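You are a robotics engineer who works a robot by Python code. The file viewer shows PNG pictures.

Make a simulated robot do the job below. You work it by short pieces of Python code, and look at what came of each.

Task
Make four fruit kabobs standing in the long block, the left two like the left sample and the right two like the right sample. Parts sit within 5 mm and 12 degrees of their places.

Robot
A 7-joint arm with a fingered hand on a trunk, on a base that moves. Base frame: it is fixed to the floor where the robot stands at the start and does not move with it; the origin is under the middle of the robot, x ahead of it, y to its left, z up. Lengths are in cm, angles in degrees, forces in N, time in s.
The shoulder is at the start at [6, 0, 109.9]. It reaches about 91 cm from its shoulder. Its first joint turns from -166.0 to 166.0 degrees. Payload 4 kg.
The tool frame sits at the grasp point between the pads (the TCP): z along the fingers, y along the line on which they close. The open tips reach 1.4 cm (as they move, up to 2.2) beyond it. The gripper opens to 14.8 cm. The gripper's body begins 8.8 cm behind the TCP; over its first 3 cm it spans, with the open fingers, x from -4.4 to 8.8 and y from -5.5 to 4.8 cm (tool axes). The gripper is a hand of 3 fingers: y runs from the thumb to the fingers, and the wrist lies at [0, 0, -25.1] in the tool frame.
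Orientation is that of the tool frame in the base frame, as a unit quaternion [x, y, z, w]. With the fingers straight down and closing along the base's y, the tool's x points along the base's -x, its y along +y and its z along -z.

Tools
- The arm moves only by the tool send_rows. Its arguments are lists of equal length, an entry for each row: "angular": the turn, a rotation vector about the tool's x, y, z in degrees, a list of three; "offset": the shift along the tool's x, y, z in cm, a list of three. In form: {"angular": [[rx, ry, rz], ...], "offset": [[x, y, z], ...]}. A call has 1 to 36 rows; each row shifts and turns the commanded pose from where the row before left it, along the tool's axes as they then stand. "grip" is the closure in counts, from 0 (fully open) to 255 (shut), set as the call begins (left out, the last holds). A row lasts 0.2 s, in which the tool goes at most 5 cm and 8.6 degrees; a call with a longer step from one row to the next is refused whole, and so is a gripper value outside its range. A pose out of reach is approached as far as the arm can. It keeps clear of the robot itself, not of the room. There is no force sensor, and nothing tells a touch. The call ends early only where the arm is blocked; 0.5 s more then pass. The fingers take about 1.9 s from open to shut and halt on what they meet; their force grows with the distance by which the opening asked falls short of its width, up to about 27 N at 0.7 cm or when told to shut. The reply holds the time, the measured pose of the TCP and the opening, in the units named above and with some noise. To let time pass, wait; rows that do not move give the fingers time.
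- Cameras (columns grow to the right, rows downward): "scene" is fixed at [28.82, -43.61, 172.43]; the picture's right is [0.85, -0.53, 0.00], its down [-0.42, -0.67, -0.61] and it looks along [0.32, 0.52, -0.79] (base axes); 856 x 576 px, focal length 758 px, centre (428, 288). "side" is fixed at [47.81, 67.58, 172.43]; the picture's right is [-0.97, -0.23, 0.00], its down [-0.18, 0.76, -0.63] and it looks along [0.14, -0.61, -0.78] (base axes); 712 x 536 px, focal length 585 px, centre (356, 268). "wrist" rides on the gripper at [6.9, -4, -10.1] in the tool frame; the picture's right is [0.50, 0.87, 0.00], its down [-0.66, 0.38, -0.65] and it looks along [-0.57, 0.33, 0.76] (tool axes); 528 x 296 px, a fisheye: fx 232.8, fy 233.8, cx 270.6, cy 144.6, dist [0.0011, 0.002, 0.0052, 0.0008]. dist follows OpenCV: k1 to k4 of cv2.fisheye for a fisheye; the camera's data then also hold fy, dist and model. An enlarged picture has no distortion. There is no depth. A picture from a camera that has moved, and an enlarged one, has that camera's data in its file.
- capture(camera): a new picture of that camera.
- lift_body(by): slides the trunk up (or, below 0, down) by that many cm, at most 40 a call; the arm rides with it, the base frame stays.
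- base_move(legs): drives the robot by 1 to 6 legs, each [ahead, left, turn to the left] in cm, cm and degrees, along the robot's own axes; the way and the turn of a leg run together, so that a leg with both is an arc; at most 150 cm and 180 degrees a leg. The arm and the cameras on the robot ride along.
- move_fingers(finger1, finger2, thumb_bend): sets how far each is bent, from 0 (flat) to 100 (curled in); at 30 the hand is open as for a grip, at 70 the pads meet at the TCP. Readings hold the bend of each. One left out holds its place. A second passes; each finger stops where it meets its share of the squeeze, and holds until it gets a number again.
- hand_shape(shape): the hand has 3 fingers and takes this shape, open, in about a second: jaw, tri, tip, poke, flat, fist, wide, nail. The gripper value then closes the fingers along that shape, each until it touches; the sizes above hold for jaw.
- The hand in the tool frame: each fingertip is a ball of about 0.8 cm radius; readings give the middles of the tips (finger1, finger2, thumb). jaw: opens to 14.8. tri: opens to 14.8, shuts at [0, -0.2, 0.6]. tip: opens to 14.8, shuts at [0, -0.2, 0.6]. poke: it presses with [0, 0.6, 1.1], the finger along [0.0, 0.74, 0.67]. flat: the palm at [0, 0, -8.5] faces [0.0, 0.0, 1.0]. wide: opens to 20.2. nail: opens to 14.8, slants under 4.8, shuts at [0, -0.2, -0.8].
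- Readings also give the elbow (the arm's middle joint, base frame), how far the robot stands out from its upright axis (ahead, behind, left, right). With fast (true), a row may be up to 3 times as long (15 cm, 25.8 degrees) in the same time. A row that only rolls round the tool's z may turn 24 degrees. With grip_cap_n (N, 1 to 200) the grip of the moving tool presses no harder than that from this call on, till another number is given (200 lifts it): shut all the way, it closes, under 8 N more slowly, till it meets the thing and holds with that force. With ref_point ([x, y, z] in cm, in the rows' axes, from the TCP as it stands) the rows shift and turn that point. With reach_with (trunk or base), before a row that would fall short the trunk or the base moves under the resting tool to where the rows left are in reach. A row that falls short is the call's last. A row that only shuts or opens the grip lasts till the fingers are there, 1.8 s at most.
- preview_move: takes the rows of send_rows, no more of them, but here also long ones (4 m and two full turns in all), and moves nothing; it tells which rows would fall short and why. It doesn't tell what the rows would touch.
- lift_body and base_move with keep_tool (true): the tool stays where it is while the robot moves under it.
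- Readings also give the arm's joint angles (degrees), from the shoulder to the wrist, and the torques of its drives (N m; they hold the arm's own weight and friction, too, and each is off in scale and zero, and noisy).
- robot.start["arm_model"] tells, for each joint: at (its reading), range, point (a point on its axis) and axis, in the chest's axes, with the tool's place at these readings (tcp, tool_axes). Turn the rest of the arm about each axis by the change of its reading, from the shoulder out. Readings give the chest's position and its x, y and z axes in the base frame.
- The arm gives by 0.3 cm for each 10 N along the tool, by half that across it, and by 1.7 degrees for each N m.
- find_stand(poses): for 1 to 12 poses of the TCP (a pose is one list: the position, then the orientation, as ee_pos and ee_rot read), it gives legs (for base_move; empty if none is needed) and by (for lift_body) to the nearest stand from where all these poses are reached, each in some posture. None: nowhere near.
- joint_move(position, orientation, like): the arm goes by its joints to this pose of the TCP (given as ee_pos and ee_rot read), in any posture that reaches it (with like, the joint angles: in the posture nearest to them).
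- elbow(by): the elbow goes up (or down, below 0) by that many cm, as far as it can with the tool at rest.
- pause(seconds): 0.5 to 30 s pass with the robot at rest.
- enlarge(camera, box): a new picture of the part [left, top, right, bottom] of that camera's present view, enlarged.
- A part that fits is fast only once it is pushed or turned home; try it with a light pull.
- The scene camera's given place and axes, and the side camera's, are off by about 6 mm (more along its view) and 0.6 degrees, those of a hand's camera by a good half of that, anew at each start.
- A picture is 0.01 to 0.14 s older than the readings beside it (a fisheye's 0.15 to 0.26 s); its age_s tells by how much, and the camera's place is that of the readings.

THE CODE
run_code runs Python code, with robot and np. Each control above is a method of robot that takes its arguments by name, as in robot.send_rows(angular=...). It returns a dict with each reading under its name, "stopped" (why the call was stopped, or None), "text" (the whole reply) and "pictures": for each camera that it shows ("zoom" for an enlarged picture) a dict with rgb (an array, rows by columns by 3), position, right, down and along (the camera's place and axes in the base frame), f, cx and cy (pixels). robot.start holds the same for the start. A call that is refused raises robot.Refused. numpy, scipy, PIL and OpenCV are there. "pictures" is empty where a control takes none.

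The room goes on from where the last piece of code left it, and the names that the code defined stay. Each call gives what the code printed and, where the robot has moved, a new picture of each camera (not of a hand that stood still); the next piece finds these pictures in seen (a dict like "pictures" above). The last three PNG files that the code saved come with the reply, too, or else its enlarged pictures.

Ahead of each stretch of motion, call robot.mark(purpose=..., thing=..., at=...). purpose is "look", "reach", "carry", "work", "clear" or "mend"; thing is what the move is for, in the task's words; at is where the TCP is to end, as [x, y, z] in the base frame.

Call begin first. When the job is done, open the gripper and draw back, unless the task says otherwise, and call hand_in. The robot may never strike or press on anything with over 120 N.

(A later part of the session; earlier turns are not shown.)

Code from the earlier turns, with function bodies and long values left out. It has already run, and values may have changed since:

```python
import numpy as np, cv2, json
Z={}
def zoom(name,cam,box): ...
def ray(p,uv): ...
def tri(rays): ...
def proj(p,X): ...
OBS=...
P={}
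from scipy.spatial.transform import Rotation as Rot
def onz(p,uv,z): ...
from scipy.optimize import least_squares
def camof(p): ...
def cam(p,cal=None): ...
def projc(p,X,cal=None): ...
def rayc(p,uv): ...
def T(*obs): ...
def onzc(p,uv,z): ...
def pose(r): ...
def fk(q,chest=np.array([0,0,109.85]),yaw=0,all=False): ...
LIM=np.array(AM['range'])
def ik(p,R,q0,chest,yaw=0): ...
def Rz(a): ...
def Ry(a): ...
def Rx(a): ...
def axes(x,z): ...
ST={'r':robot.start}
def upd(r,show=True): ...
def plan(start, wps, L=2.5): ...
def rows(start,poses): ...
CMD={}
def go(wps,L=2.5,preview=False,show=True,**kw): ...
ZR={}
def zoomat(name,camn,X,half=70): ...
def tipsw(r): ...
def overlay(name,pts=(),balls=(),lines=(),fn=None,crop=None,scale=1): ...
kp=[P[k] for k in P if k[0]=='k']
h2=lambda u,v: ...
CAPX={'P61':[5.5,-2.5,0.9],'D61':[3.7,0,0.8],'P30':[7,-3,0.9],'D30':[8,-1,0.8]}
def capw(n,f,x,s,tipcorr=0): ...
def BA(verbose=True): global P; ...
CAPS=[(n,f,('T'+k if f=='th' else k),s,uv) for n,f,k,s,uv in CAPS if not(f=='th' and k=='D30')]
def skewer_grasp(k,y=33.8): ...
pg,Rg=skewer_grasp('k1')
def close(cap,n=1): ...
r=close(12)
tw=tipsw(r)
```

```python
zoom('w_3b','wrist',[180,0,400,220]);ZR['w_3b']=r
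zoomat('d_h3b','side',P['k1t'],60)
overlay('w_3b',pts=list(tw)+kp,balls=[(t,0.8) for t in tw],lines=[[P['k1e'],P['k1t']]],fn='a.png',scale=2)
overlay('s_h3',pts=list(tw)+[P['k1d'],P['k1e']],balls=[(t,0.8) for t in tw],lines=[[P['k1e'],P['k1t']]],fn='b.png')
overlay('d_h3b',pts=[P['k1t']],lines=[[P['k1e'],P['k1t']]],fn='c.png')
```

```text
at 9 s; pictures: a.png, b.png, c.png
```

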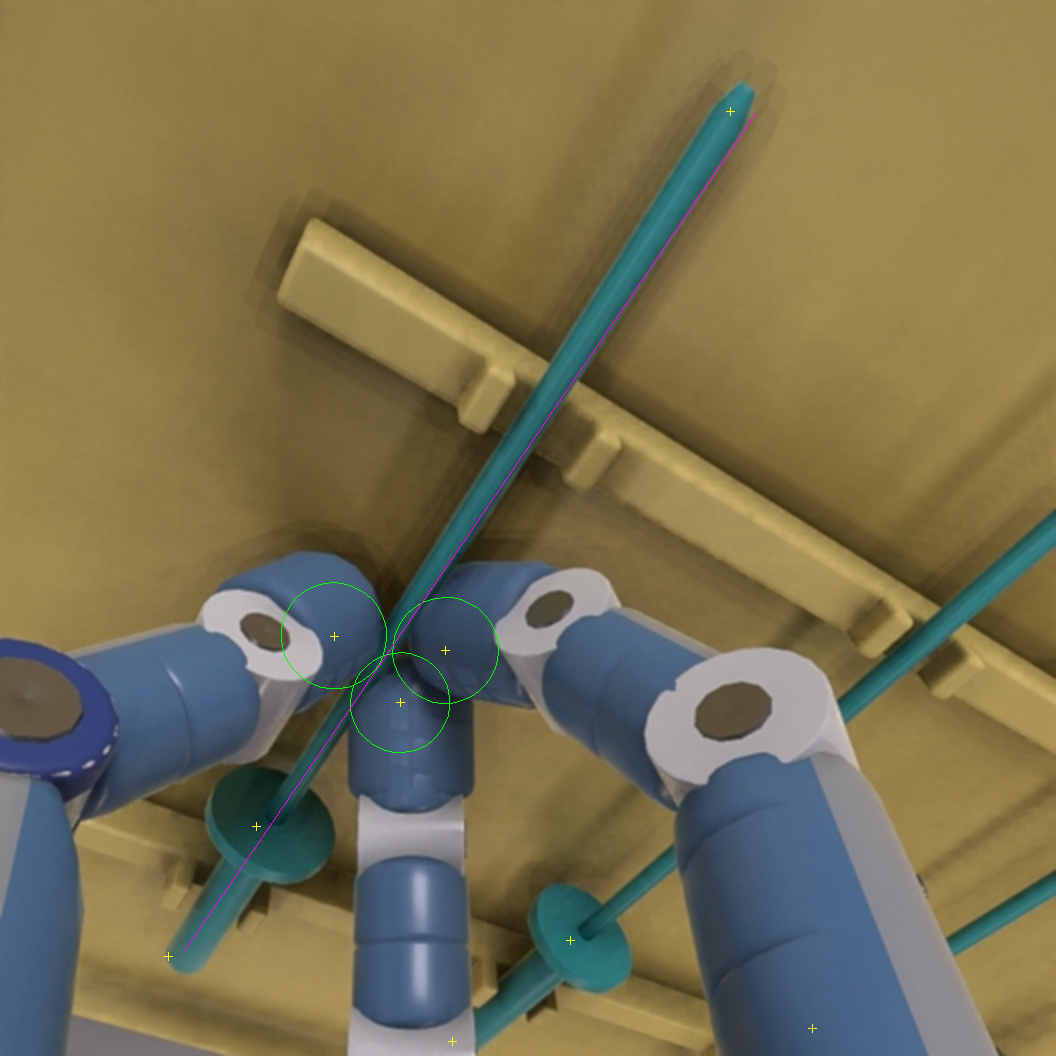

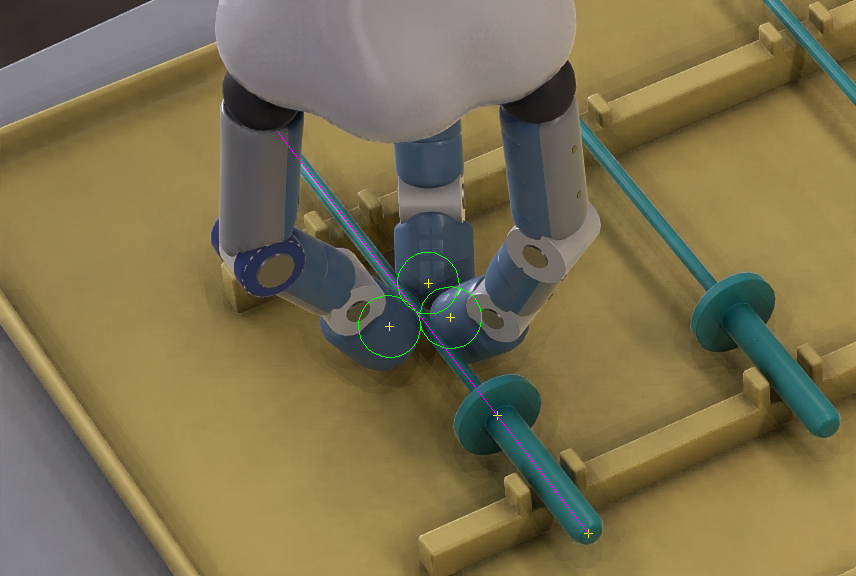

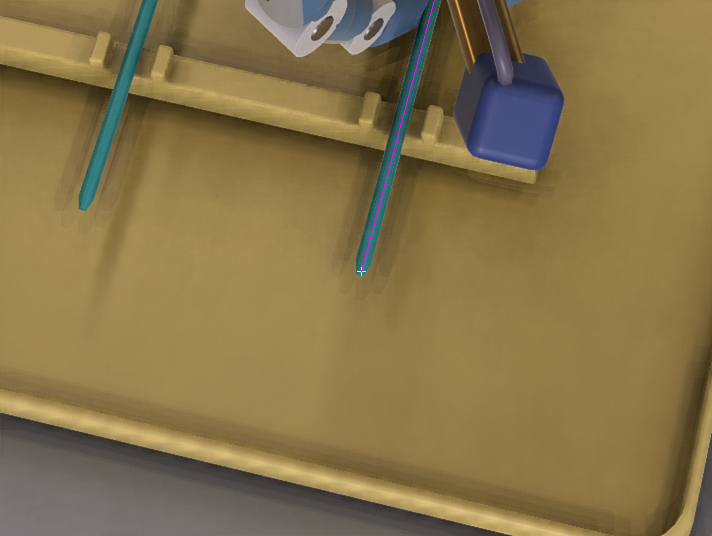

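```python
robot.mark(purpose='carry',thing='skewer',at=(pg+[0,0,5]).tolist())
r=go([(pg+[0,0,2],Rg,0.8),(pg+[0,0,5],Rg,1.6)],L=2)
zoomat('s_h4','scene',pg+[0,-2,5],72);zoomat('d_h4','side',pg+[0,3,5],60)
zoom('w_4','wrist',[180,0,400,220]);ZR['w_4']=r
```

```text
t 11.0 stopped None pos [61.31, 33.94, 93.39] rot [0.703, 0.712, 0.0, -0.001] w 0.41 bend [71.0, 71.0, 68.0] 
 tips [[0.59, 0.38, 0.51], [-0.47, 0.34, 0.45], [-0.02, -1.07, 0.65]] q [-39.1, 33.0, -2.0, 96.2, 1.6, 50.9, 35.7] elbow [39.62, 17.29, 136.3] chest [16.86, 3.9, 109.95]
 rows 7 err [-0.19  0.14 -0.01] [0.08 0.08 0.08]
at 11 s; pictures: scene, wrist, side, 053_zoom.png, 054_zoom.png, 055_zoom.png
```

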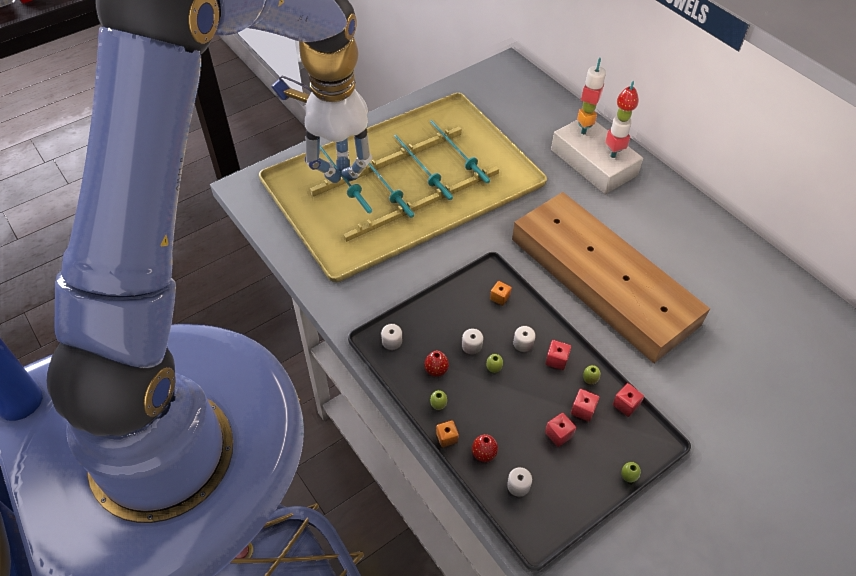

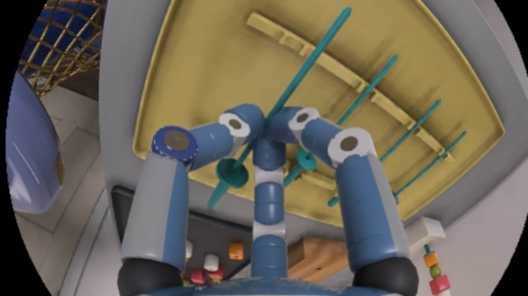

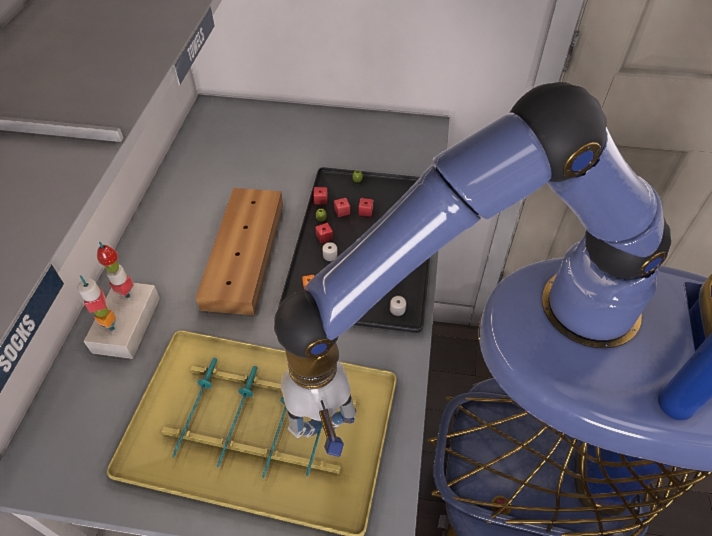

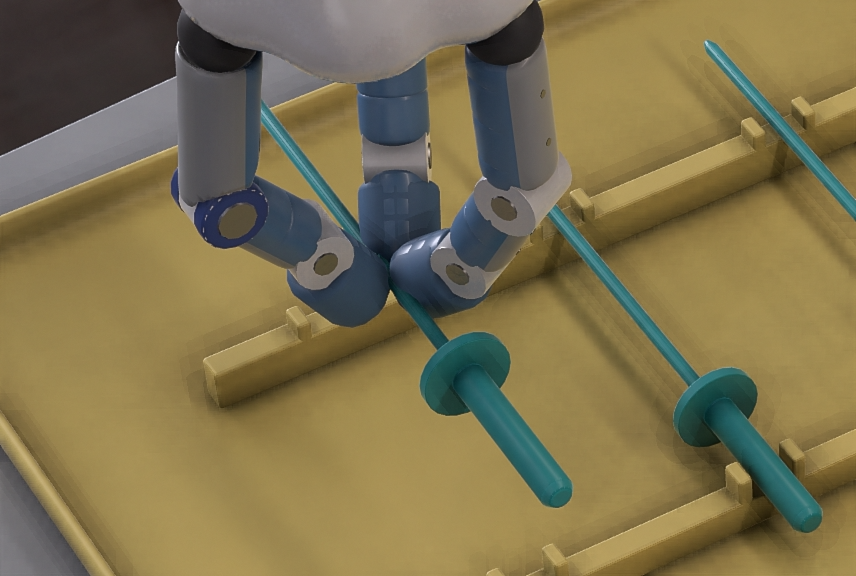

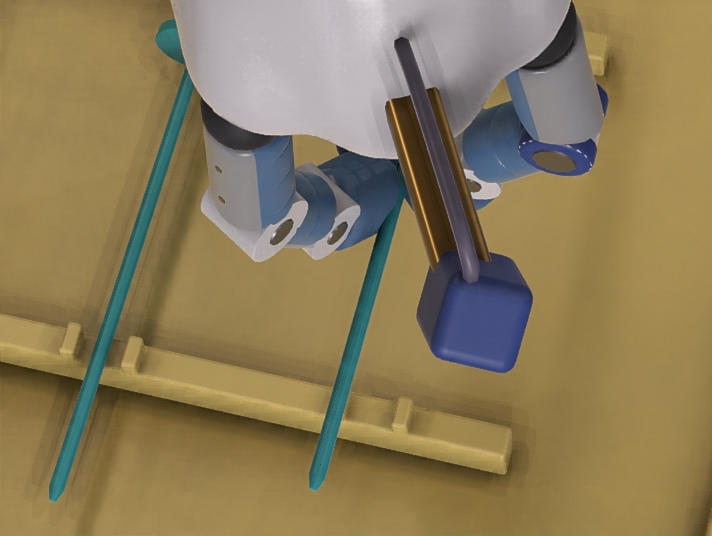

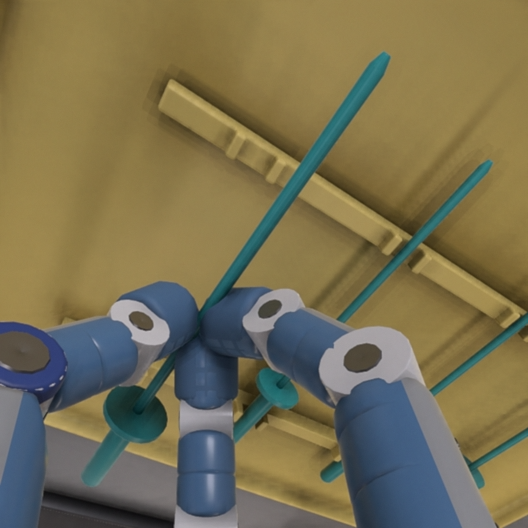

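```python
def intool(X,r=None):
    p,R=pose(r or ST['r']);return R.T@(np.asarray(X)-p)
for nm,o,rr in [('tip',[('d_h4',(315,488)),('w_4',(386,55))],ZR['w_4']),('disc',[('s_h4',(465,374)),('w_4',(135.5,414))],ZR['w_4']),('end',[('s_h4',(557,492)),('w_4',(92,477))],ZR['w_4']),
  ('tip0',[('d_h3b',(361,272)),('w_3b',h2(746,86))],ZR['w_3b']),('disc0',[('s_h3',(497,414.5)),('w_3b',h2(270,825))],ZR['w_3b']),('end0',[('s_h3',(587,529)),('w_3b',h2(187,956))],ZR['w_3b'])]:
    X,e=T(*o);print(nm,X.round(2),intool(X,rr).round(2),np.round(e,2))
r2=robot.capture(camera='wrist');print(r2['text'])
```

```text
tip [61.11 41.8  92.83] [ 7.86 -0.1   0.57] [0.02 0.02]
disc [61.12 29.42 92.81] [-4.52 -0.24  0.58] [0.01 0.01]
end [61.18 24.83 92.72] [-9.11 -0.25  0.66] [0.01 0.01]
tip0 [60.95 41.86 87.75] [ 8.1  -0.29  0.71] [0.13 0.13]
disc0 [61.14 29.47 87.87] [-4.29 -0.25  0.57] [0.01 0.01]
end0 [61.26 24.87 87.86] [-8.89 -0.19  0.58] [0.03 0.03]
taken
at 11 s; pictures: none, as the robot has not moved
```

```python
def chest(): return np.array(ST['r']['chest position'])
def align(a,b):
    a=a/np.linalg.norm(a);b=np.array(b,float)/np.linalg.norm(b);c=np.cross(a,b);s=np.linalg.norm(c)
    return np.eye(3) if s<1e-9 else Rot.from_rotvec(c/s*np.arctan2(s,a@b)).as_matrix()
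SK={'tip':np.array([7.86,-0.1,0.57]),'end':np.array([-9.35,-0.26,0.64])}   # in the tool frame; end = very end of the handle
def insert_pose(h,above,az=-22):
    R=axes([0,0,1],[np.cos(np.radians(az)),np.sin(np.radians(az)),0])
    R=align(R@(SK['tip']-SK['end']),[0,0,1])@R
    return np.array(h)+[0,0,above]-R@SK['end'],R
def ikq(p,R,q0):
    def res(q):
        pp,RR=fk(q,chest())
        return np.concatenate([(pp-p),np.degrees(Rot.from_matrix(RR@R.T).as_rotvec())*0.5,[(q[2])*0.01],(q-q0)*0.001])
    s=least_squares(res,np.clip(q0,LIM[:,0]+.1,LIM[:,1]-.1),bounds=(LIM[:,0],LIM[:,1]))
    return s.x,np.linalg.norm(s.fun[:6])
qa=np.array(ST['r']['joint angles'])
ph,Rh=insert_pose(P['h4'],1.5)
qb,e=ikq(ph,Rh,np.array([0,45,0,120,0,-75,90.]));print(qb.round(0),e)
for s in np.linspace(0,1,9):
    p,R=fk(qa+(qb-qa)*s,chest());print(round(s,2),p.round(1),(p+R@SK['end']).round(1),R[:,2].round(2),R[:,0].round(2))
```

```text
[  5.  46.  -0. 115.  18. -72.  84.] 7.285223392037112e-05
0.0 [61.4 33.7 93.5] [61.3 24.3 92.9] [-0.  0. -1.] [-0.01  1.    0.  ]
0.12 [67.5 32.7 91.5] [65.5 23.7 89.4] [ 0.16  0.12 -0.98] [0.2  0.97 0.15]
0.25 [73.7 30.2 90.5] [70.1 22.3 86.9] [ 0.33  0.19 -0.92] [0.38 0.87 0.32]
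0.38 [79.3 26.2 90.5] [74.8 19.8 85.3] [ 0.52  0.2  -0.83] [0.5  0.72 0.49]
0.5 [84.1 20.7 91.4] [79.4 16.  84.7] [ 0.69  0.16 -0.71] [0.54 0.53 0.65]
0.62 [87.5 13.9 93. ] [83.3 11.  85.1] [ 0.83  0.06 -0.55] [0.5  0.34 0.79]
0.75 [89.2  6.3 95.2] [86.1  4.9 86.4] [ 0.92 -0.07 -0.38] [0.39 0.18 0.9 ]
0.88 [88.9 -1.6 97.9] [87.5 -2.  88.6] [ 0.95 -0.22 -0.2 ] [0.22 0.06 0.97]
1.0 [ 86.6  -9.2 100.9] [87.3 -9.2 91.6] [ 0.93 -0.37 -0.  ] [0.01 0.01 1.  ]
at 11 s; pictures: none, as the robot has not moved
```

```python
def carry_wps(qa,qb,z0,ph,Rh,ztop=103.5,first=None):
    wps=[] if first is None else list(first)
    for s in np.linspace(0,1,9)[1:-1]:
        p,R=fk(qa+(qb-qa)*s,chest())
        p[2]=z0+(ztop-z0)*np.sin(min(1,s/0.55)*np.pi/2)
        wps.append((p,R,4.5,7.5))
    wps.append((ph,Rh,3,6))
    return wps
wps=carry_wps(qa,qb,93.4,ph,Rh)
poses=go(wps,preview=True)
print(np.array([(p+R@SK['end'])[2] for p,R in poses]).round(1))
robot.mark(purpose='carry',thing='skewer',at=ph.tolist())
r=go(wps)
hh=P['h4']
zoomat('s_i1','scene',hh+[0,0,7],100);zoomat('d_i1','side',hh+[0,0,7],70)
zoom('w_i1','wrist',[180,0,410,240]);ZR['w_i1']=r
```

```text
21 rows: every row is in reach
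fingertips at the last pose, as now bent (base frame): [[86.9, -9.7, 101.6], [86.8, -9.7, 100.5], [87.5, -8.3, 101.0]]
[93.  93.5 94.4 95.2 95.9 96.4 96.8 96.9 96.9 96.8 96.4 96.  95.5 95.1
 94.7 94.4 94.  93.2 92.3 91.8 91.6]
t 15.6 stopped None pos [86.6, -9.16, 100.97] rot [0.697, -0.133, 0.691, 0.138] w 0.41 bend [71.0, 71.0, 68.0] 
 tips [[0.59, 0.38, 0.51], [-0.58, 0.32, 0.54], [-0.02, -1.07, 0.65]] q [6.1, 46.0, 0.9, 115.2, 17.5, -71.8, 83.4] elbow [49.4, 1.01, 130.6] chest [16.88, 3.88, 109.95]
 rows 21 err [-0.04 -0.01  0.04] [ 0.1   0.14 -0.1 ]
at 16 s; pictures: scene, wrist, side, 060_zoom.png, 061_zoom.png, 062_zoom.png
```

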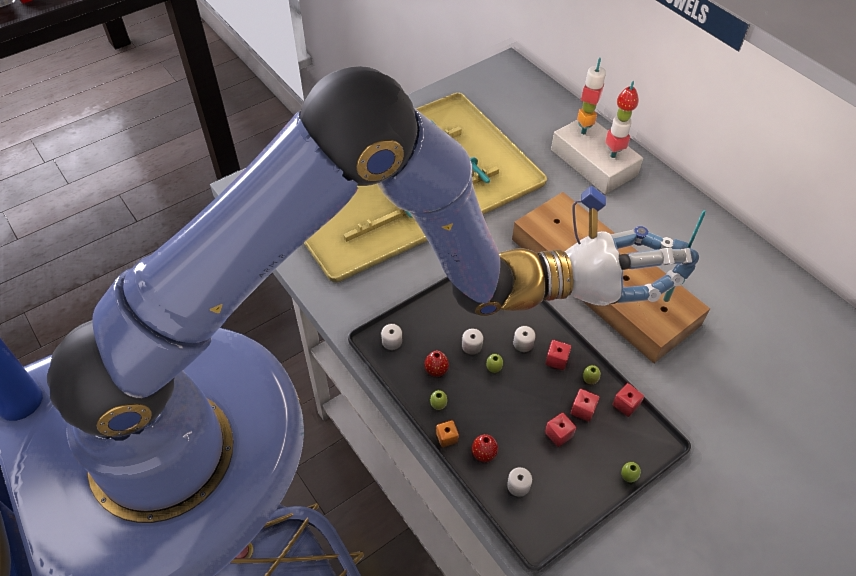

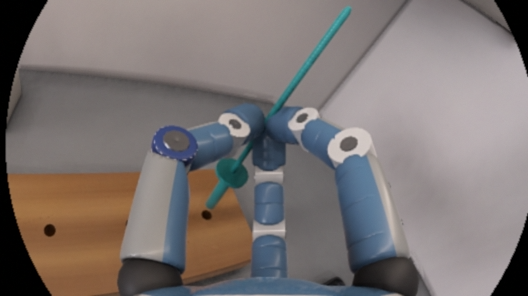

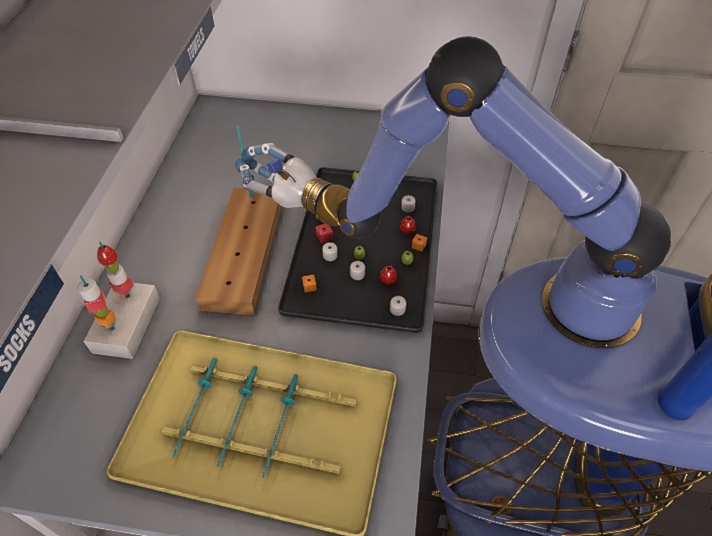

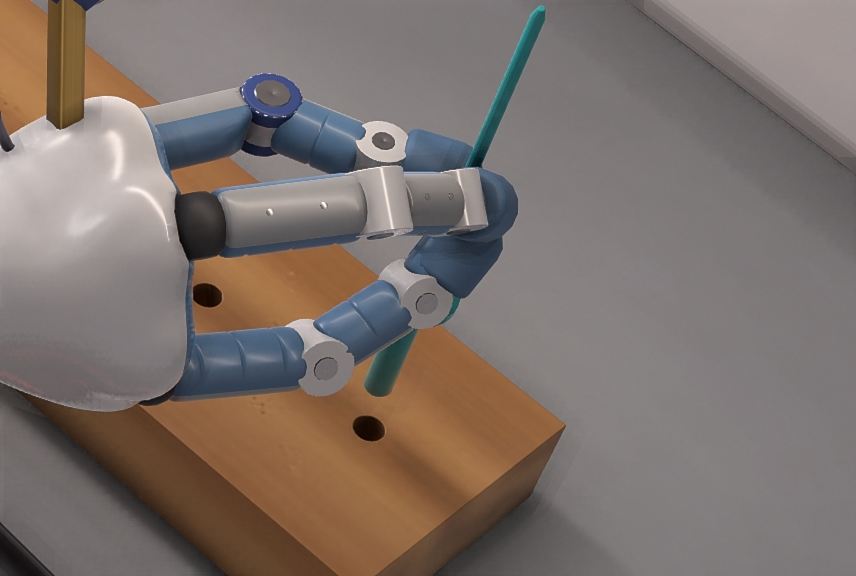

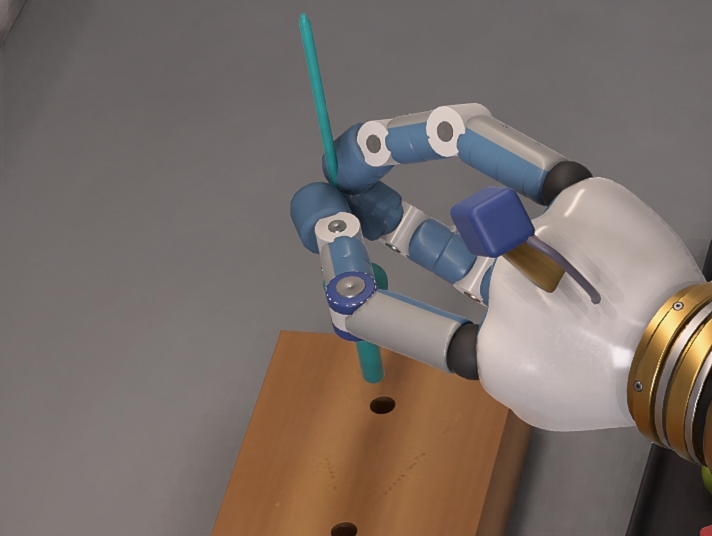

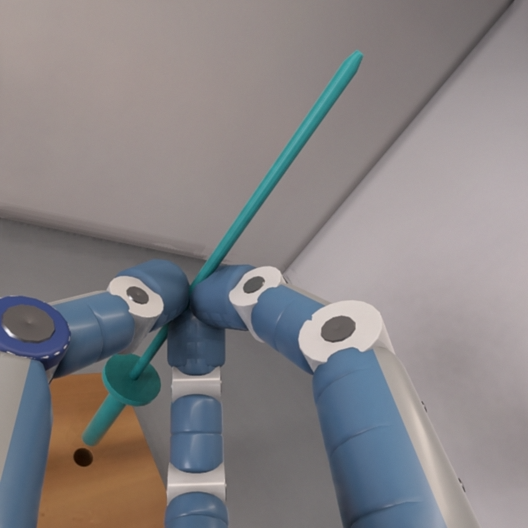

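```python
from scipy.ndimage import map_coordinates
def tealness(rgb):
    a=rgb.astype(float)+4;R_,G,B=a[...,0],a[...,1],a[...,2]
    return (G-R_)/(G+R_),(B-G)/(B+G)
def centers(name,A,B,rad,n=30,search=0.9):
    # centres of teal cross-sections of radius rad along the predicted segment A-B
    p=Z[name];t1,t2=tealness(p['rgb']);o,R=cam(p);out=[]
    a,b=projc(p,A),projc(p,B);d=(b-a)/np.linalg.norm(b-a);nn=np.array([-d[1],d[0]])
    ax=(B-A)/np.linalg.norm(B-A)
    for s in np.linspace(0,1,n):
        X=A+(B-A)*s;c=projc(p,X);side=np.cross(X-o,ax);side/=np.linalg.norm(side)
        k=abs((projc(p,X+side*0.1)-c)@nn)/0.1
        ts=np.arange(-(search+rad)*k,(search+rad)*k,0.25);pts=c+ts[:,None]*nn
        if pts.min()<1 or pts[:,0].max()>t1.shape[1]-2 or pts[:,1].max()>t1.shape[0]-2: continue
        v1=map_coordinates(t1,pts[:,::-1].T,order=1);v2=map_coordinates(t2,pts[:,::-1].T,order=1)
        m=(v1>0.2)&(v2<0.085)
        idx=np.flatnonzero(np.diff(np.r_[0,m,0]));best=None
        for i,j in zip(idx[::2],idx[1::2]):
            w=(j-i)*0.25/k
            if i<6 or j>len(m)-6 or abs(w-2*rad)>0.13: continue
            if v1[i-6]>0.17 or v1[j+5]>0.17: continue
            t=(ts[i]+ts[j-1])/2
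            if best is None or abs(t)<abs(best[0]): best=(t,w)
        if best: out.append((name,c+best[0]*nn,best[1],k))
    return out
def fitline(obs,A,B):
    A=np.array(A,float);B=np.array(B,float);ax=(B-A)/np.linalg.norm(B-A)
    e1=np.cross(ax,[1,0,0] if abs(ax[0])<.9 else [0,1,0]);e1/=np.linalg.norm(e1);e2=np.cross(ax,e1)
    rs=[rayc(Z[n],uv) for n,uv,_,_ in obs]
    def mk(x): return A+x[0]*e1+x[1]*e2,B+x[2]*e1+x[3]*e2
    def res(x):
        a,b=mk(x);u=(b-a)/np.linalg.norm(b-a);out=[]
        for o,d in rs:
            n=np.cross(d,u);out.append((a-o)@n/np.linalg.norm(n))
        return np.r_[np.array(out)/0.015,x/2]
    s=least_squares(res,np.zeros(4),loss='soft_l1');return *mk(s.x),np.std(s.fun[:-4])*0.015
def darkc(name,X,rad=0.5):
    p=Z[name];c=projc(p,X);o,R=cam(p);k=p['f']/((X-o)@R[:,2]);w=int(rad*k*1.9)
    x0,y0=int(c[0])-w,int(c[1])-w;g=p['rgb'][y0:y0+2*w+1,x0:x0+2*w+1,0].astype(float)
    lo=np.percentile(g,6);hi=np.median(np.r_[g[0],g[-1],g[:,0],g[:,-1]])
    m=(g<(lo+hi)/2).astype(np.uint8);n,lab,st,ce=cv2.connectedComponentsWithStats(m)
    i=1+np.argmin([np.linalg.norm(ce[j]-w)+1e3*(st[j,4]<0.3*(rad*k)**2) for j in range(1,n)])
    cnt=max(cv2.findContours((lab==i).astype(np.uint8),cv2.RETR_EXTERNAL,cv2.CHAIN_APPROX_NONE)[0],key=len)
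    (ex,ey),(d1,d2),_=cv2.fitEllipse(cv2.convexHull(cnt)) if len(cv2.convexHull(cnt))>=5 else cv2.fitEllipse(cnt)
    return np.array([ex+x0,ey+y0]),(max(d1,d2)+1)/k
def measure_insert(h,tag):
    r=ST['r'];p,R=pose(r);E=p+R@SK['end'];Tp=p+R@SK['tip'];u=(Tp-E)/np.linalg.norm(Tp-E)
    obs=[];hr=[]
    for c,s,half in(('scene','s',72),('side','d',60)):
        n1,n2=f'{s}_{tag}a',f'{s}_{tag}b'
        zoomat(n1,c,E+u*2,half);zoomat(n2,c,E+u*13,half)
        o1=centers(n1,E+u*0.5,E+u*4.2,0.48);o2=centers(n2,E+u*10,E+u*16.5,0.2)
        print(c,len(o1),len(o2),'widths',np.round([np.median([o[2] for o in oo]) if oo else 0 for oo in(o1,o2)],2))
        obs+=o1+o2
        try:
            uv,dia=darkc(n1,P[h]);hr.append(rayc(Z[n1],uv));print('  hole',uv.round(1),round(dia,2),(uv-projc(Z[n1],P[h])).round(1))
        except Exception as e: print('  no hole',e)
    A,B,sd=fitline(obs,E,Tp);u=(B-A)/np.linalg.norm(B-A)
    print('end',A.round(2),'tip',B.round(2),'sd',round(sd,3),'tilt',np.degrees(u[:2]).round(2),'in tool',intool(A).round(2),intool(B).round(2))
    if len(hr)==2: print('hole',tri(hr))
    for s in 'sd': overlay(f'{s}_{tag}a',pts=[A,P[h]],lines=[[A,B]],fn=f'{s}.png')
    return A,B
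A,B=measure_insert('h4','i1')
```

```text
scene 0 24 widths [0.   0.37]
  hole [392.4 382.1] 1.05 [-0.6  0.1]
side 0 29 widths [0.   0.37]
  hole [374.8 347.9] 1.04 [ 0.  -0.4]
end [87.25 -8.9  91.61] tip [ 87.28  -8.99 108.83] sd 0.007 tilt [ 0.1  -0.29] in tool [-9.35 -0.56  0.57] [ 7.86 -0.34  0.51]
hole (array([87.25146547, -9.21516199, 90.09486667]), [np.float64(0.009635863159467037), np.float64(0.009635863159469725)])
at 16 s; pictures: s.png, d.png
```

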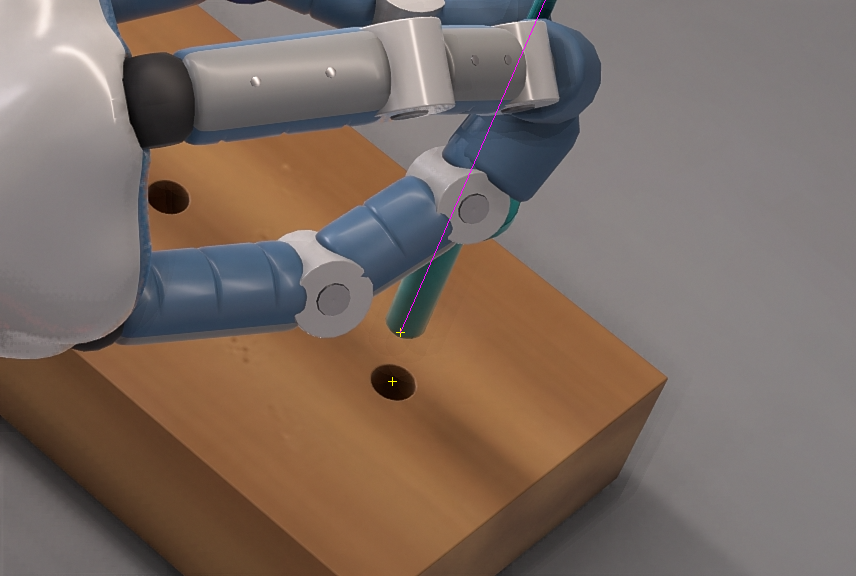

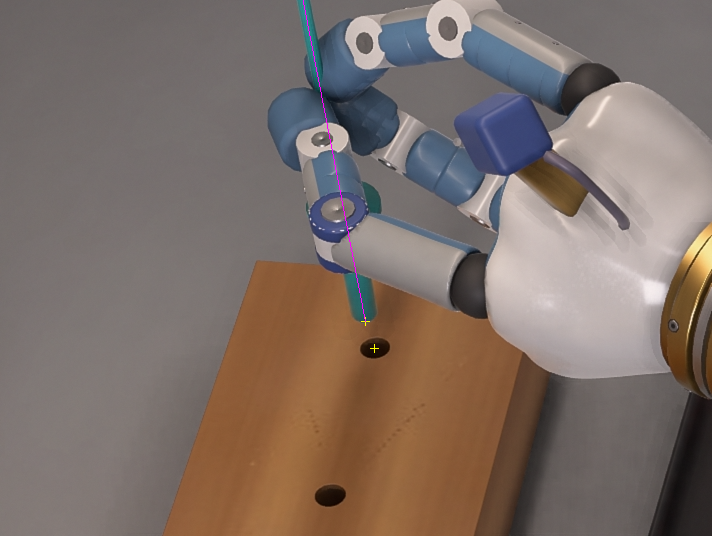

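```python
for n,y,xs in(('s_i1a',300,range(388,444,2)),('d_i1a',295,range(340,380,1))):
    t1,t2=tealness(Z[n]['rgb'])
    print(n,[(x,tuple(Z[n]['rgb'][y,x].tolist()),round(t1[y,x],2)) for x in xs])
```

```text
s_i1a [(388, (158, 110, 70), np.float64(-0.17)), (390, (157, 110, 72), np.float64(-0.17)), (392, (141, 116, 90), np.float64(-0.09)), (394, (120, 126, 113), np.float64(0.02)), (396, (84, 101, 93), np.float64(0.09)), (398, (71, 94, 90), np.float64(0.13)), (400, (61, 88, 84), np.float64(0.17)), (402, (50, 77, 73), np.float64(0.2)), (404, (47, 73, 69), np.float64(0.2)), (406, (44, 66, 61), np.float64(0.19)), (408, (41, 61, 57), np.float64(0.18)), (410, (38, 58, 53), np.float64(0.19)), (412, (38, 60, 55), np.float64(0.21)), (414, (37, 60, 56), np.float64(0.22)), (416, (38, 63, 59), np.float64(0.23)), (418, (37, 62, 58), np.float64(0.23)), (420, (38, 63, 59), np.float64(0.23)), (422, (38, 63, 61), np.float64(0.23)), (424, (40, 66, 62), np.float64(0.23)), (426, (42, 67, 63), np.float64(0.21)), (428, (45, 70, 64), np.float64(0.2)), (430, (50, 72, 66), np.float64(0.17)), (432, (58, 75, 68), np.float64(0.12)), (434, (71, 81, 73), np.float64(0.06)), (436, (98, 94, 80), np.float64(-0.02)), (438, (130, 100, 74), np.float64(-0.13)), (440, (143, 98, 63), np.float64(-0.18)), (442, (143, 96, 62), np.float64(-0.19))]
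d_i1a [(340, (147, 100, 62), np.float64(-0.18)), (341, (147, 101, 62), np.float64(-0.18)), (342, (149, 102, 63), np.float64(-0.18)), (343, (149, 103, 64), np.float64(-0.18)), (344, (147, 100, 62), np.float64(-0.18)), (345, (146, 102, 64), np.float64(-0.17)), (346, (139, 105, 74), np.float64(-0.13)), (347, (118, 104, 84), np.float64(-0.06)), (348, (91, 101, 90), np.float64(0.05)), (349, (69, 96, 91), np.float64(0.16)), (350, (59, 98, 95), np.float64(0.24)), (351, (52, 98, 97), np.float64(0.29)), (352, (48, 100, 99), np.float64(0.33)), (353, (44, 100, 100), np.float64(0.37)), (354, (43, 101, 101), np.float64(0.38)), (355, (42, 101, 101), np.float64(0.39)), (356, (42, 102, 103), np.float64(0.39)), (357, (40, 102, 103), np.float64(0.41)), (358, (39, 101, 101), np.float64(0.42)), (359, (40, 102, 103), np.float64(0.41)), (360, (39, 101, 102), np.float64(0.42)), (361, (38, 99, 100), np.float64(0.42)), (362, (39, 100, 100), np.float64(0.41)), (363, (37, 96, 97), np.float64(0.42)), (364, (38, 96, 96), np.float64(0.41)), (365, (39, 95, 96), np.float64(0.39)), (366, (42, 95, 96), np.float64(0.37)), (367, (41, 91, 92), np.float64(0.36)), (368, (41, 89, 89), np.float64(0.35)), (369, (43, 87, 86), np.float64(0.32)), (370, (47, 85, 82), np.float64(0.27)), (371, (53, 83, 78), np.float64(0.21)), (372, (65, 83, 75), np.float64(0.12)), (373, (77, 79, 67), np.float64(0.01)), (374, (106, 89, 70), np.float64(-0.08)), (375, (119, 87, 62), np.float64(-0.15)), (376, (125, 85, 56), np.float64(-0.18)), (377, (125, 82, 53), np.float64(-0.2)), (378, (125, 82, 53), np.float64(-0.2)), (379, (123, 81, 52), np.float64(-0.2))]
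at 16 s; pictures: none, as the robot has not moved
```

```python
def centers(name,A,B,rad,n=30,search=0.9,thr=0.18,tol=0.13):
    p=Z[name];t1,t2=tealness(p['rgb']);o,R=cam(p);out=[]
    a,b=projc(p,A),projc(p,B);d=(b-a)/np.linalg.norm(b-a);nn=np.array([-d[1],d[0]])
    ax=(B-A)/np.linalg.norm(B-A)
    for s in np.linspace(0,1,n):
        X=A+(B-A)*s;c=projc(p,X);side=np.cross(X-o,ax);side/=np.linalg.norm(side)
        k=abs((projc(p,X+side*0.1)-c)@nn)/0.1
        ts=np.arange(-(search+rad)*k,(search+rad)*k,0.25);pts=c+ts[:,None]*nn
        if pts.min()<1 or pts[:,0].max()>t1.shape[1]-2 or pts[:,1].max()>t1.shape[0]-2: continue
        v1=map_coordinates(t1,pts[:,::-1].T,order=1);v2=map_coordinates(t2,pts[:,::-1].T,order=1)
        m=(v1>thr)&(v2<0.07)
        idx=np.flatnonzero(np.diff(np.r_[0,m,0]));best=None
        for i,j in zip(idx[::2],idx[1::2]):
            w=(j-i)*0.25/k
            if i<12 or j>len(m)-12 or abs(w-2*rad)>tol: continue
            if v1[i-12]>thr-0.06 or v1[j+11]>thr-0.06: continue
            t=(ts[i]+ts[j-1])/2
            if best is None or abs(t)<abs(best[0]): best=(t,w)
        if best: out.append((name,c+best[0]*nn,best[1],k))
    return out
def measure_insert(h,tag):
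    r=ST['r'];p,R=pose(r);E=p+R@SK['end'];Tp=p+R@SK['tip'];u=(Tp-E)/np.linalg.norm(Tp-E)
    obs=[];hr=[]
    for c,s,half in(('scene','s',72),('side','d',60)):
        n1,n2=f'{s}_{tag}a',f'{s}_{tag}b'
        zoomat(n1,c,E+u*2,half);zoomat(n2,c,E+u*13,half)
        o1=centers(n1,E+u*0.5,E+u*4.2,0.45,thr=0.03,tol=0.07);o2=centers(n2,E+u*10,E+u*16.5,0.2,tol=0.07)
        print(c,len(o1),len(o2),'widths',np.round([np.median([o[2] for o in oo]) if oo else 0 for oo in(o1,o2)],2))
        obs+=o1+o2
        try:
            uv,dia=darkc(n1,P[h]);hr.append(rayc(Z[n1],uv));print('  hole',uv.round(1),round(dia,2),(uv-projc(Z[n1],P[h])).round(1))
        except Exception as e: print('  no hole',e)
    A,B,sd=fitline(obs,E,Tp);u=(B-A)/np.linalg.norm(B-A)
    print('end',A.round(2),'tip',B.round(2),'sd',round(sd,3),'tilt',np.degrees(u[:2]).round(2),'in tool',intool(A).round(2),intool(B).round(2))
    if len(hr)==2: print('hole',tri(hr))
    for s in 'sd': overlay(f'{s}_{tag}a',pts=[A,P[h]],lines=[[A,B]],fn=f'{s}.png')
    return A,B
A,B=measure_insert('h4','i1')
print('tip',T(('s_i1',(542,7)),('d_i1',(304,14))),T(('s_i1',(542,7)),('d_i1',(304,14)),('w_i1',(359,53))))
```

```text
scene 0 22 widths [0.   0.37]
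  hole [392.4 382.1] 1.05 [-0.6  0.1]
side 0 25 widths [0.   0.37]
  hole [374.8 347.9] 1.04 [ 0.  -0.4]
end [87.24 -8.92 91.61] tip [ 87.28  -8.99 108.83] sd 0.003 tilt [ 0.12 -0.21] in tool [-9.35 -0.54  0.57] [ 7.86 -0.35  0.51]
hole (array([87.25213309, -9.21460219, 90.09347229]), [np.float64(0.009366235872524274), np.float64(0.009366235872546109)])
tip (array([ 87.24720708,  -9.01356161, 109.06526061]), [np.float64(0.0064157715333993375), np.float64(0.006415771533415206)]) (array([ 87.26621887,  -9.01113723, 109.03703279]), [np.float64(0.014841748576276674), np.float64(0.025933906900933314), np.float64(0.025092772921619554)])
at 16 s; pictures: s.png, d.png
```

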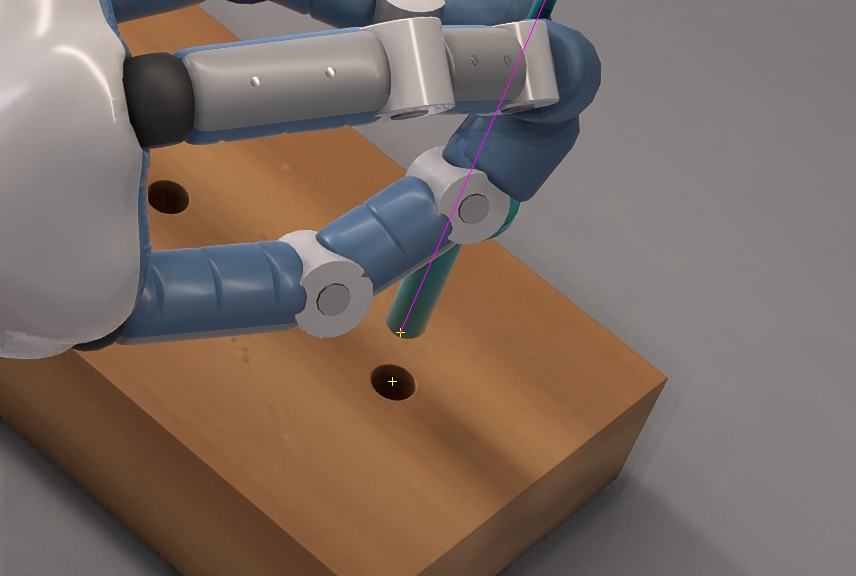

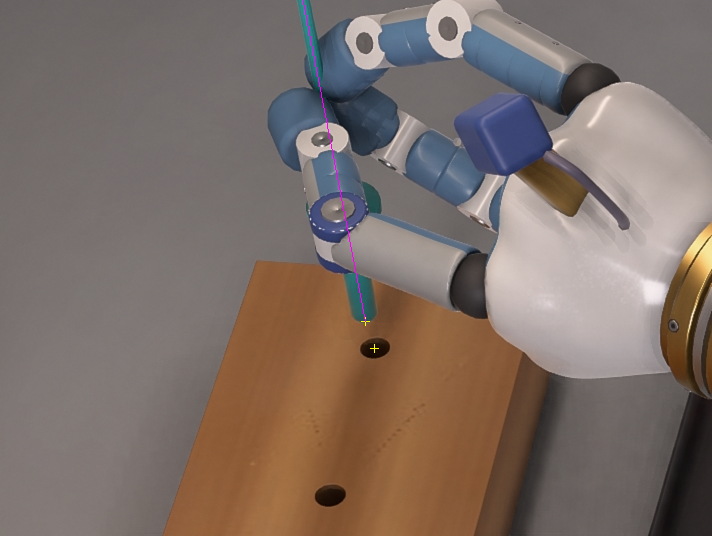

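```python
def measure_insert(h,tag):
    r=ST['r'];p,R=pose(r);E=p+R@SK['end'];Tp=p+R@SK['tip'];u=(Tp-E)/np.linalg.norm(Tp-E)
    obs=[];hr=[]
    for c,s,half in(('scene','s',72),('side','d',60)):
        n1,n2=f'{s}_{tag}a',f'{s}_{tag}b'
        zoomat(n1,c,E+u*2,half);zoomat(n2,c,E+u*13,half)
        o1=centers(n1,E+u*0.5,E+u*4.2,0.405,thr=0.03,tol=0.06);o2=centers(n2,E+u*10,E+u*16.5,0.19,tol=0.06)
        print(c,len(o1),len(o2),'widths',np.round([np.median([o[2] for o in oo]) if oo else 0 for oo in(o1,o2)],2))
        obs+=o1+o2
        try:
            uv,dia=darkc(n1,P[h]);hr.append(rayc(Z[n1],uv));print('  hole',uv.round(1),round(dia,2),(uv-projc(Z[n1],P[h])).round(1))
        except Exception as e: print('  no hole',e)
    A,B,sd=fitline(obs,E,Tp);u=(B-A)/np.linalg.norm(B-A)
    print('end',A.round(2),'tip',B.round(2),'sd',round(sd,3),'tilt',np.degrees(u[:2]).round(2),'in tool',intool(A).round(2),intool(B).round(2))
    if len(hr)==2: print('hole',tri(hr))
    for s in 'sd': overlay(f'{s}_{tag}a',pts=[A,P[h]],lines=[[A,B]],fn=f'{s}.png')
    return A,B
A,B=measure_insert('h4','i1')
```

```text
scene 6 22 widths [0.79 0.37]
  hole [392.4 382.1] 1.05 [-0.6  0.1]
side 10 23 widths [0.81 0.37]
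  hole [374.7 347.9] 1.03 [-0.  -0.4]
end [87.25 -8.9  91.61] tip [ 87.28  -8.99 108.83] sd 0.003 tilt [ 0.11 -0.31] in tool [-9.35 -0.57  0.57] [ 7.86 -0.34  0.51]
hole (array([87.25265368, -9.21535538, 90.09350144]), [np.float64(0.010170466226016767), np.float64(0.010170466225978544)])
at 16 s; pictures: s.png, d.png
```

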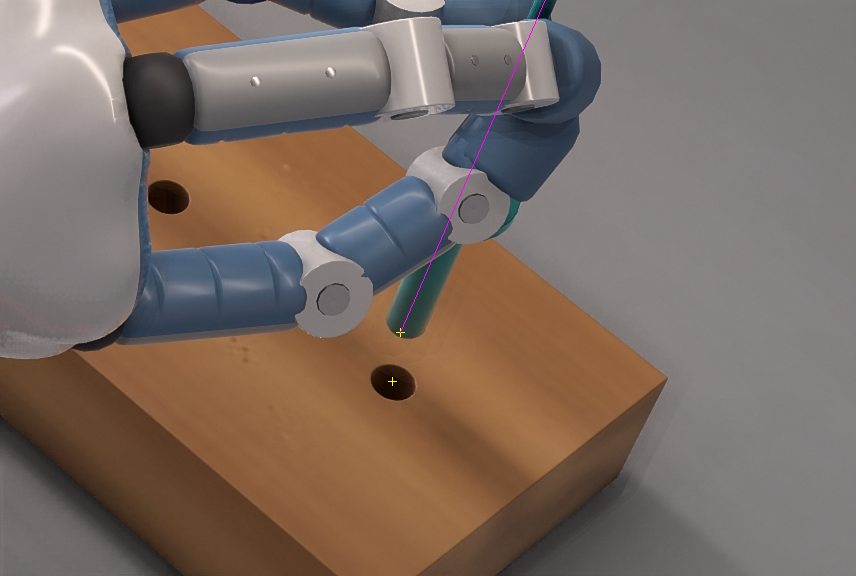

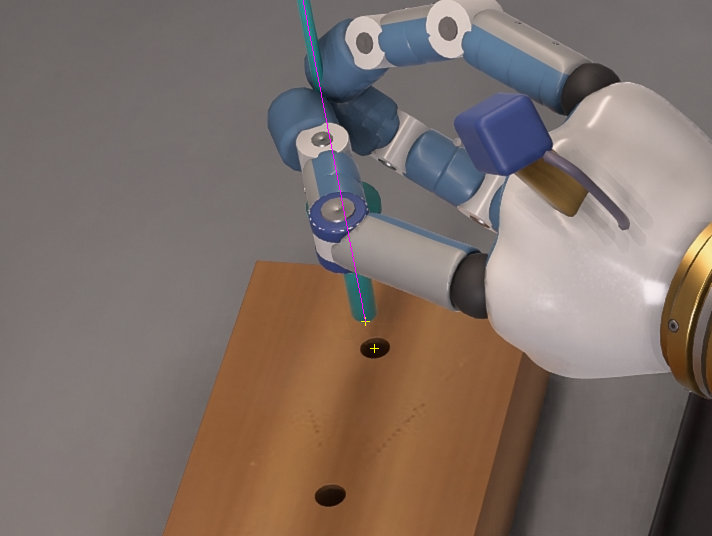

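```python
def corrected(A,B,target,vertical=True):
    # new commanded pose that takes the measured line A-B to stand upright with A at target
    pc,Rc=CMD['pose'];Q=align(B-A,[0,0,1]) if vertical else np.eye(3)
    return np.array(target)+Q@(pc-A),Q@Rc
SK['tip']=intool(B+[0,0,0.22]);SK['end']=intool(A+[0,0,0.14]);A=A+[0,0,0.14]
p1,R1=corrected(A,B,P['h4']+[0,0,0.35])
robot.mark(purpose='carry',thing='skewer',at=p1.tolist())
r=go([(p1,R1,0.6)],L=1.5)
A,B=measure_insert('h4','i2')
```

```text
t 16.8 stopped None pos [86.47, -9.38, 99.56] rot [0.694, -0.132, 0.694, 0.14] w 0.41 bend [71.0, 71.0, 68.0] 
 tips [[0.59, 0.38, 0.51], [-0.55, 0.37, 0.53], [-0.02, -1.07, 0.65]] q [5.4, 48.6, -0.4, 114.4, 17.1, -73.7, 84.8] elbow [50.27, 1.41, 129.53] chest [16.87, 3.89, 109.99]
 rows 4 err [-0.17  0.04 -0.05] [ 0.09 -0.18 -0.17]
scene 3 24 widths [0.77 0.37]
  hole [421.4 336.5] 1.81 [ 10.6 -15.8]
side 10 23 widths [0.77 0.37]
  hole [366.1 307.2] 1.54 [ -2.7 -11.5]
end [87.24 -9.29 90.35] tip [ 87.16  -9.28 107.64] sd 0.003 tilt [-0.27  0.  ] in tool [-9.21 -0.48  0.66] [ 8.08 -0.26  0.62]
hole (array([87.32561012, -9.23783781, 90.62203639]), [np.float64(0.045012479425636895), np.float64(0.04501247942563755)])
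at 17 s; pictures: scene, wrist, side, s.png, d.png
```

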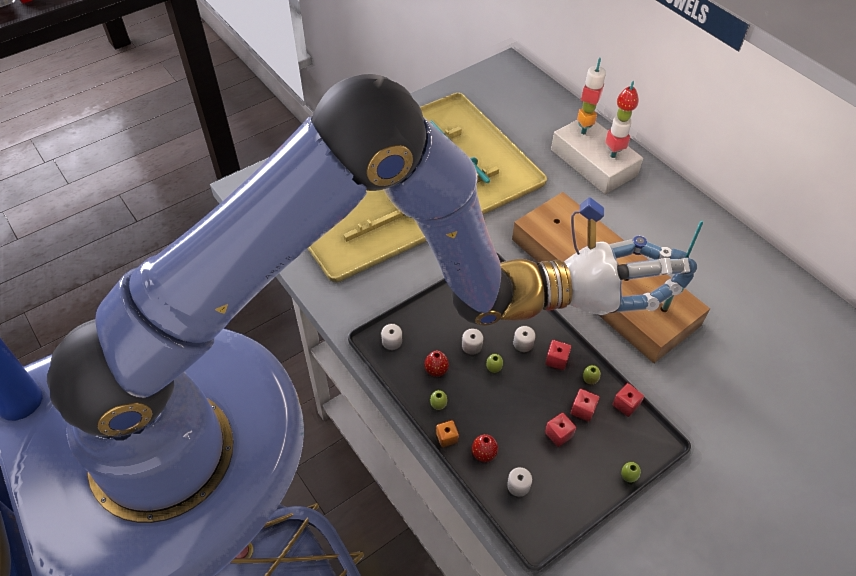

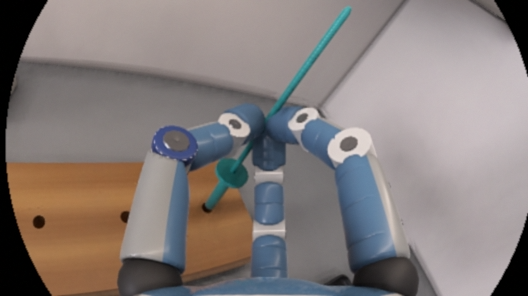

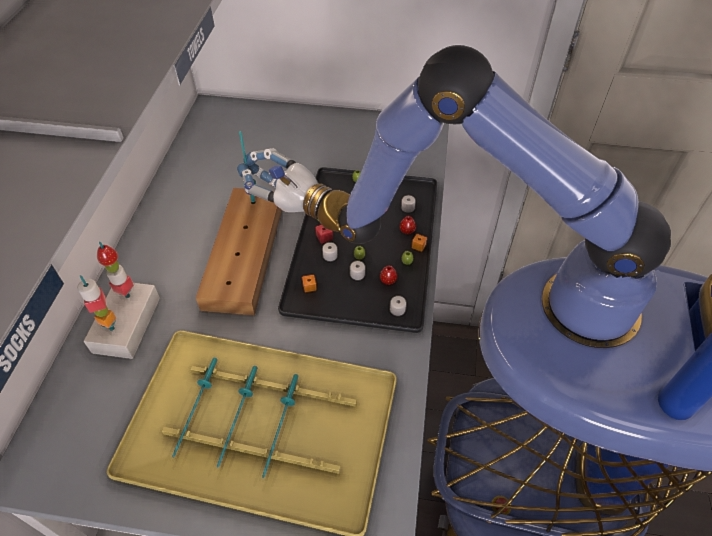

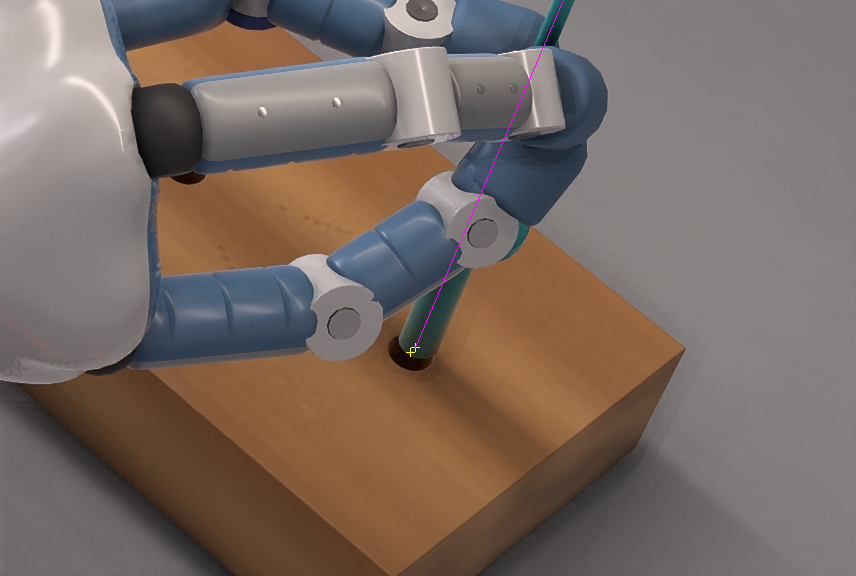

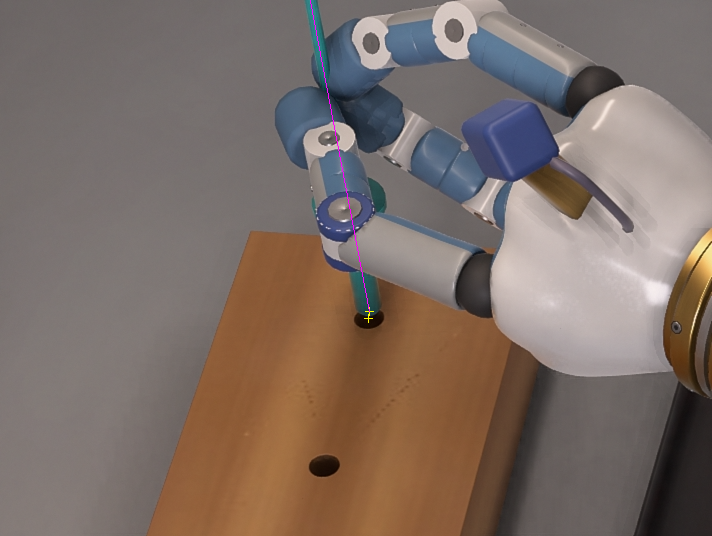

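```python
print('sample tip above its block',P['sLt'][2]-P['sc1'][2],P['sLt'],P['sc1'])
tq0=np.array(ST['r']['joint torques'])
pc,Rc=CMD['pose']
d=P['h4']-A;d[2]=0
p2=pc+d+[0,0,-0.5];p3=pc+d+[0,0,-3.3]
robot.mark(purpose='carry',thing='skewer',at=p3.tolist())
r=go([(p2,Rc,0.4),(p3,Rc,0.6)],L=1.5)
print(tq0,r['joint torques'])
zoomat('s_i3','scene',hh+[0,0,7],90);zoomat('d_i3','side',hh+[0,0,7],60)
zoom('w_i3','wrist',[180,0,410,240]);ZR['w_i3']=r
```

```text
sample tip above its block 14.433434798433808 [100.44336015  24.43058858 104.32855223] [96.51245959 27.11265766 89.89511743]
t 18.7 stopped None pos [86.54, -9.41, 96.3] rot [0.694, -0.132, 0.694, 0.139] w 0.41 bend [71.0, 71.0, 68.0] 
 tips [[0.59, 0.38, 0.51], [-0.55, 0.37, 0.53], [-0.02, -1.07, 0.65]] q [5.4, 53.9, -0.2, 112.2, 17.0, -76.8, 85.5] elbow [52.12, 1.02, 126.78] chest [16.86, 3.89, 109.99]
 rows 8 err [-0.12 -0.06 -0.01] [ 0.17 -0.2  -0.09]
[  0.33 -15.12  -1.17  -3.56  -0.07  -1.07  -0.02] [0.32, -15.06, -0.93, -3.16, -0.08, -0.69, 0.0]
at 19 s; pictures: scene, wrist, side, 083_zoom.png, 084_zoom.png, 085_zoom.png
```

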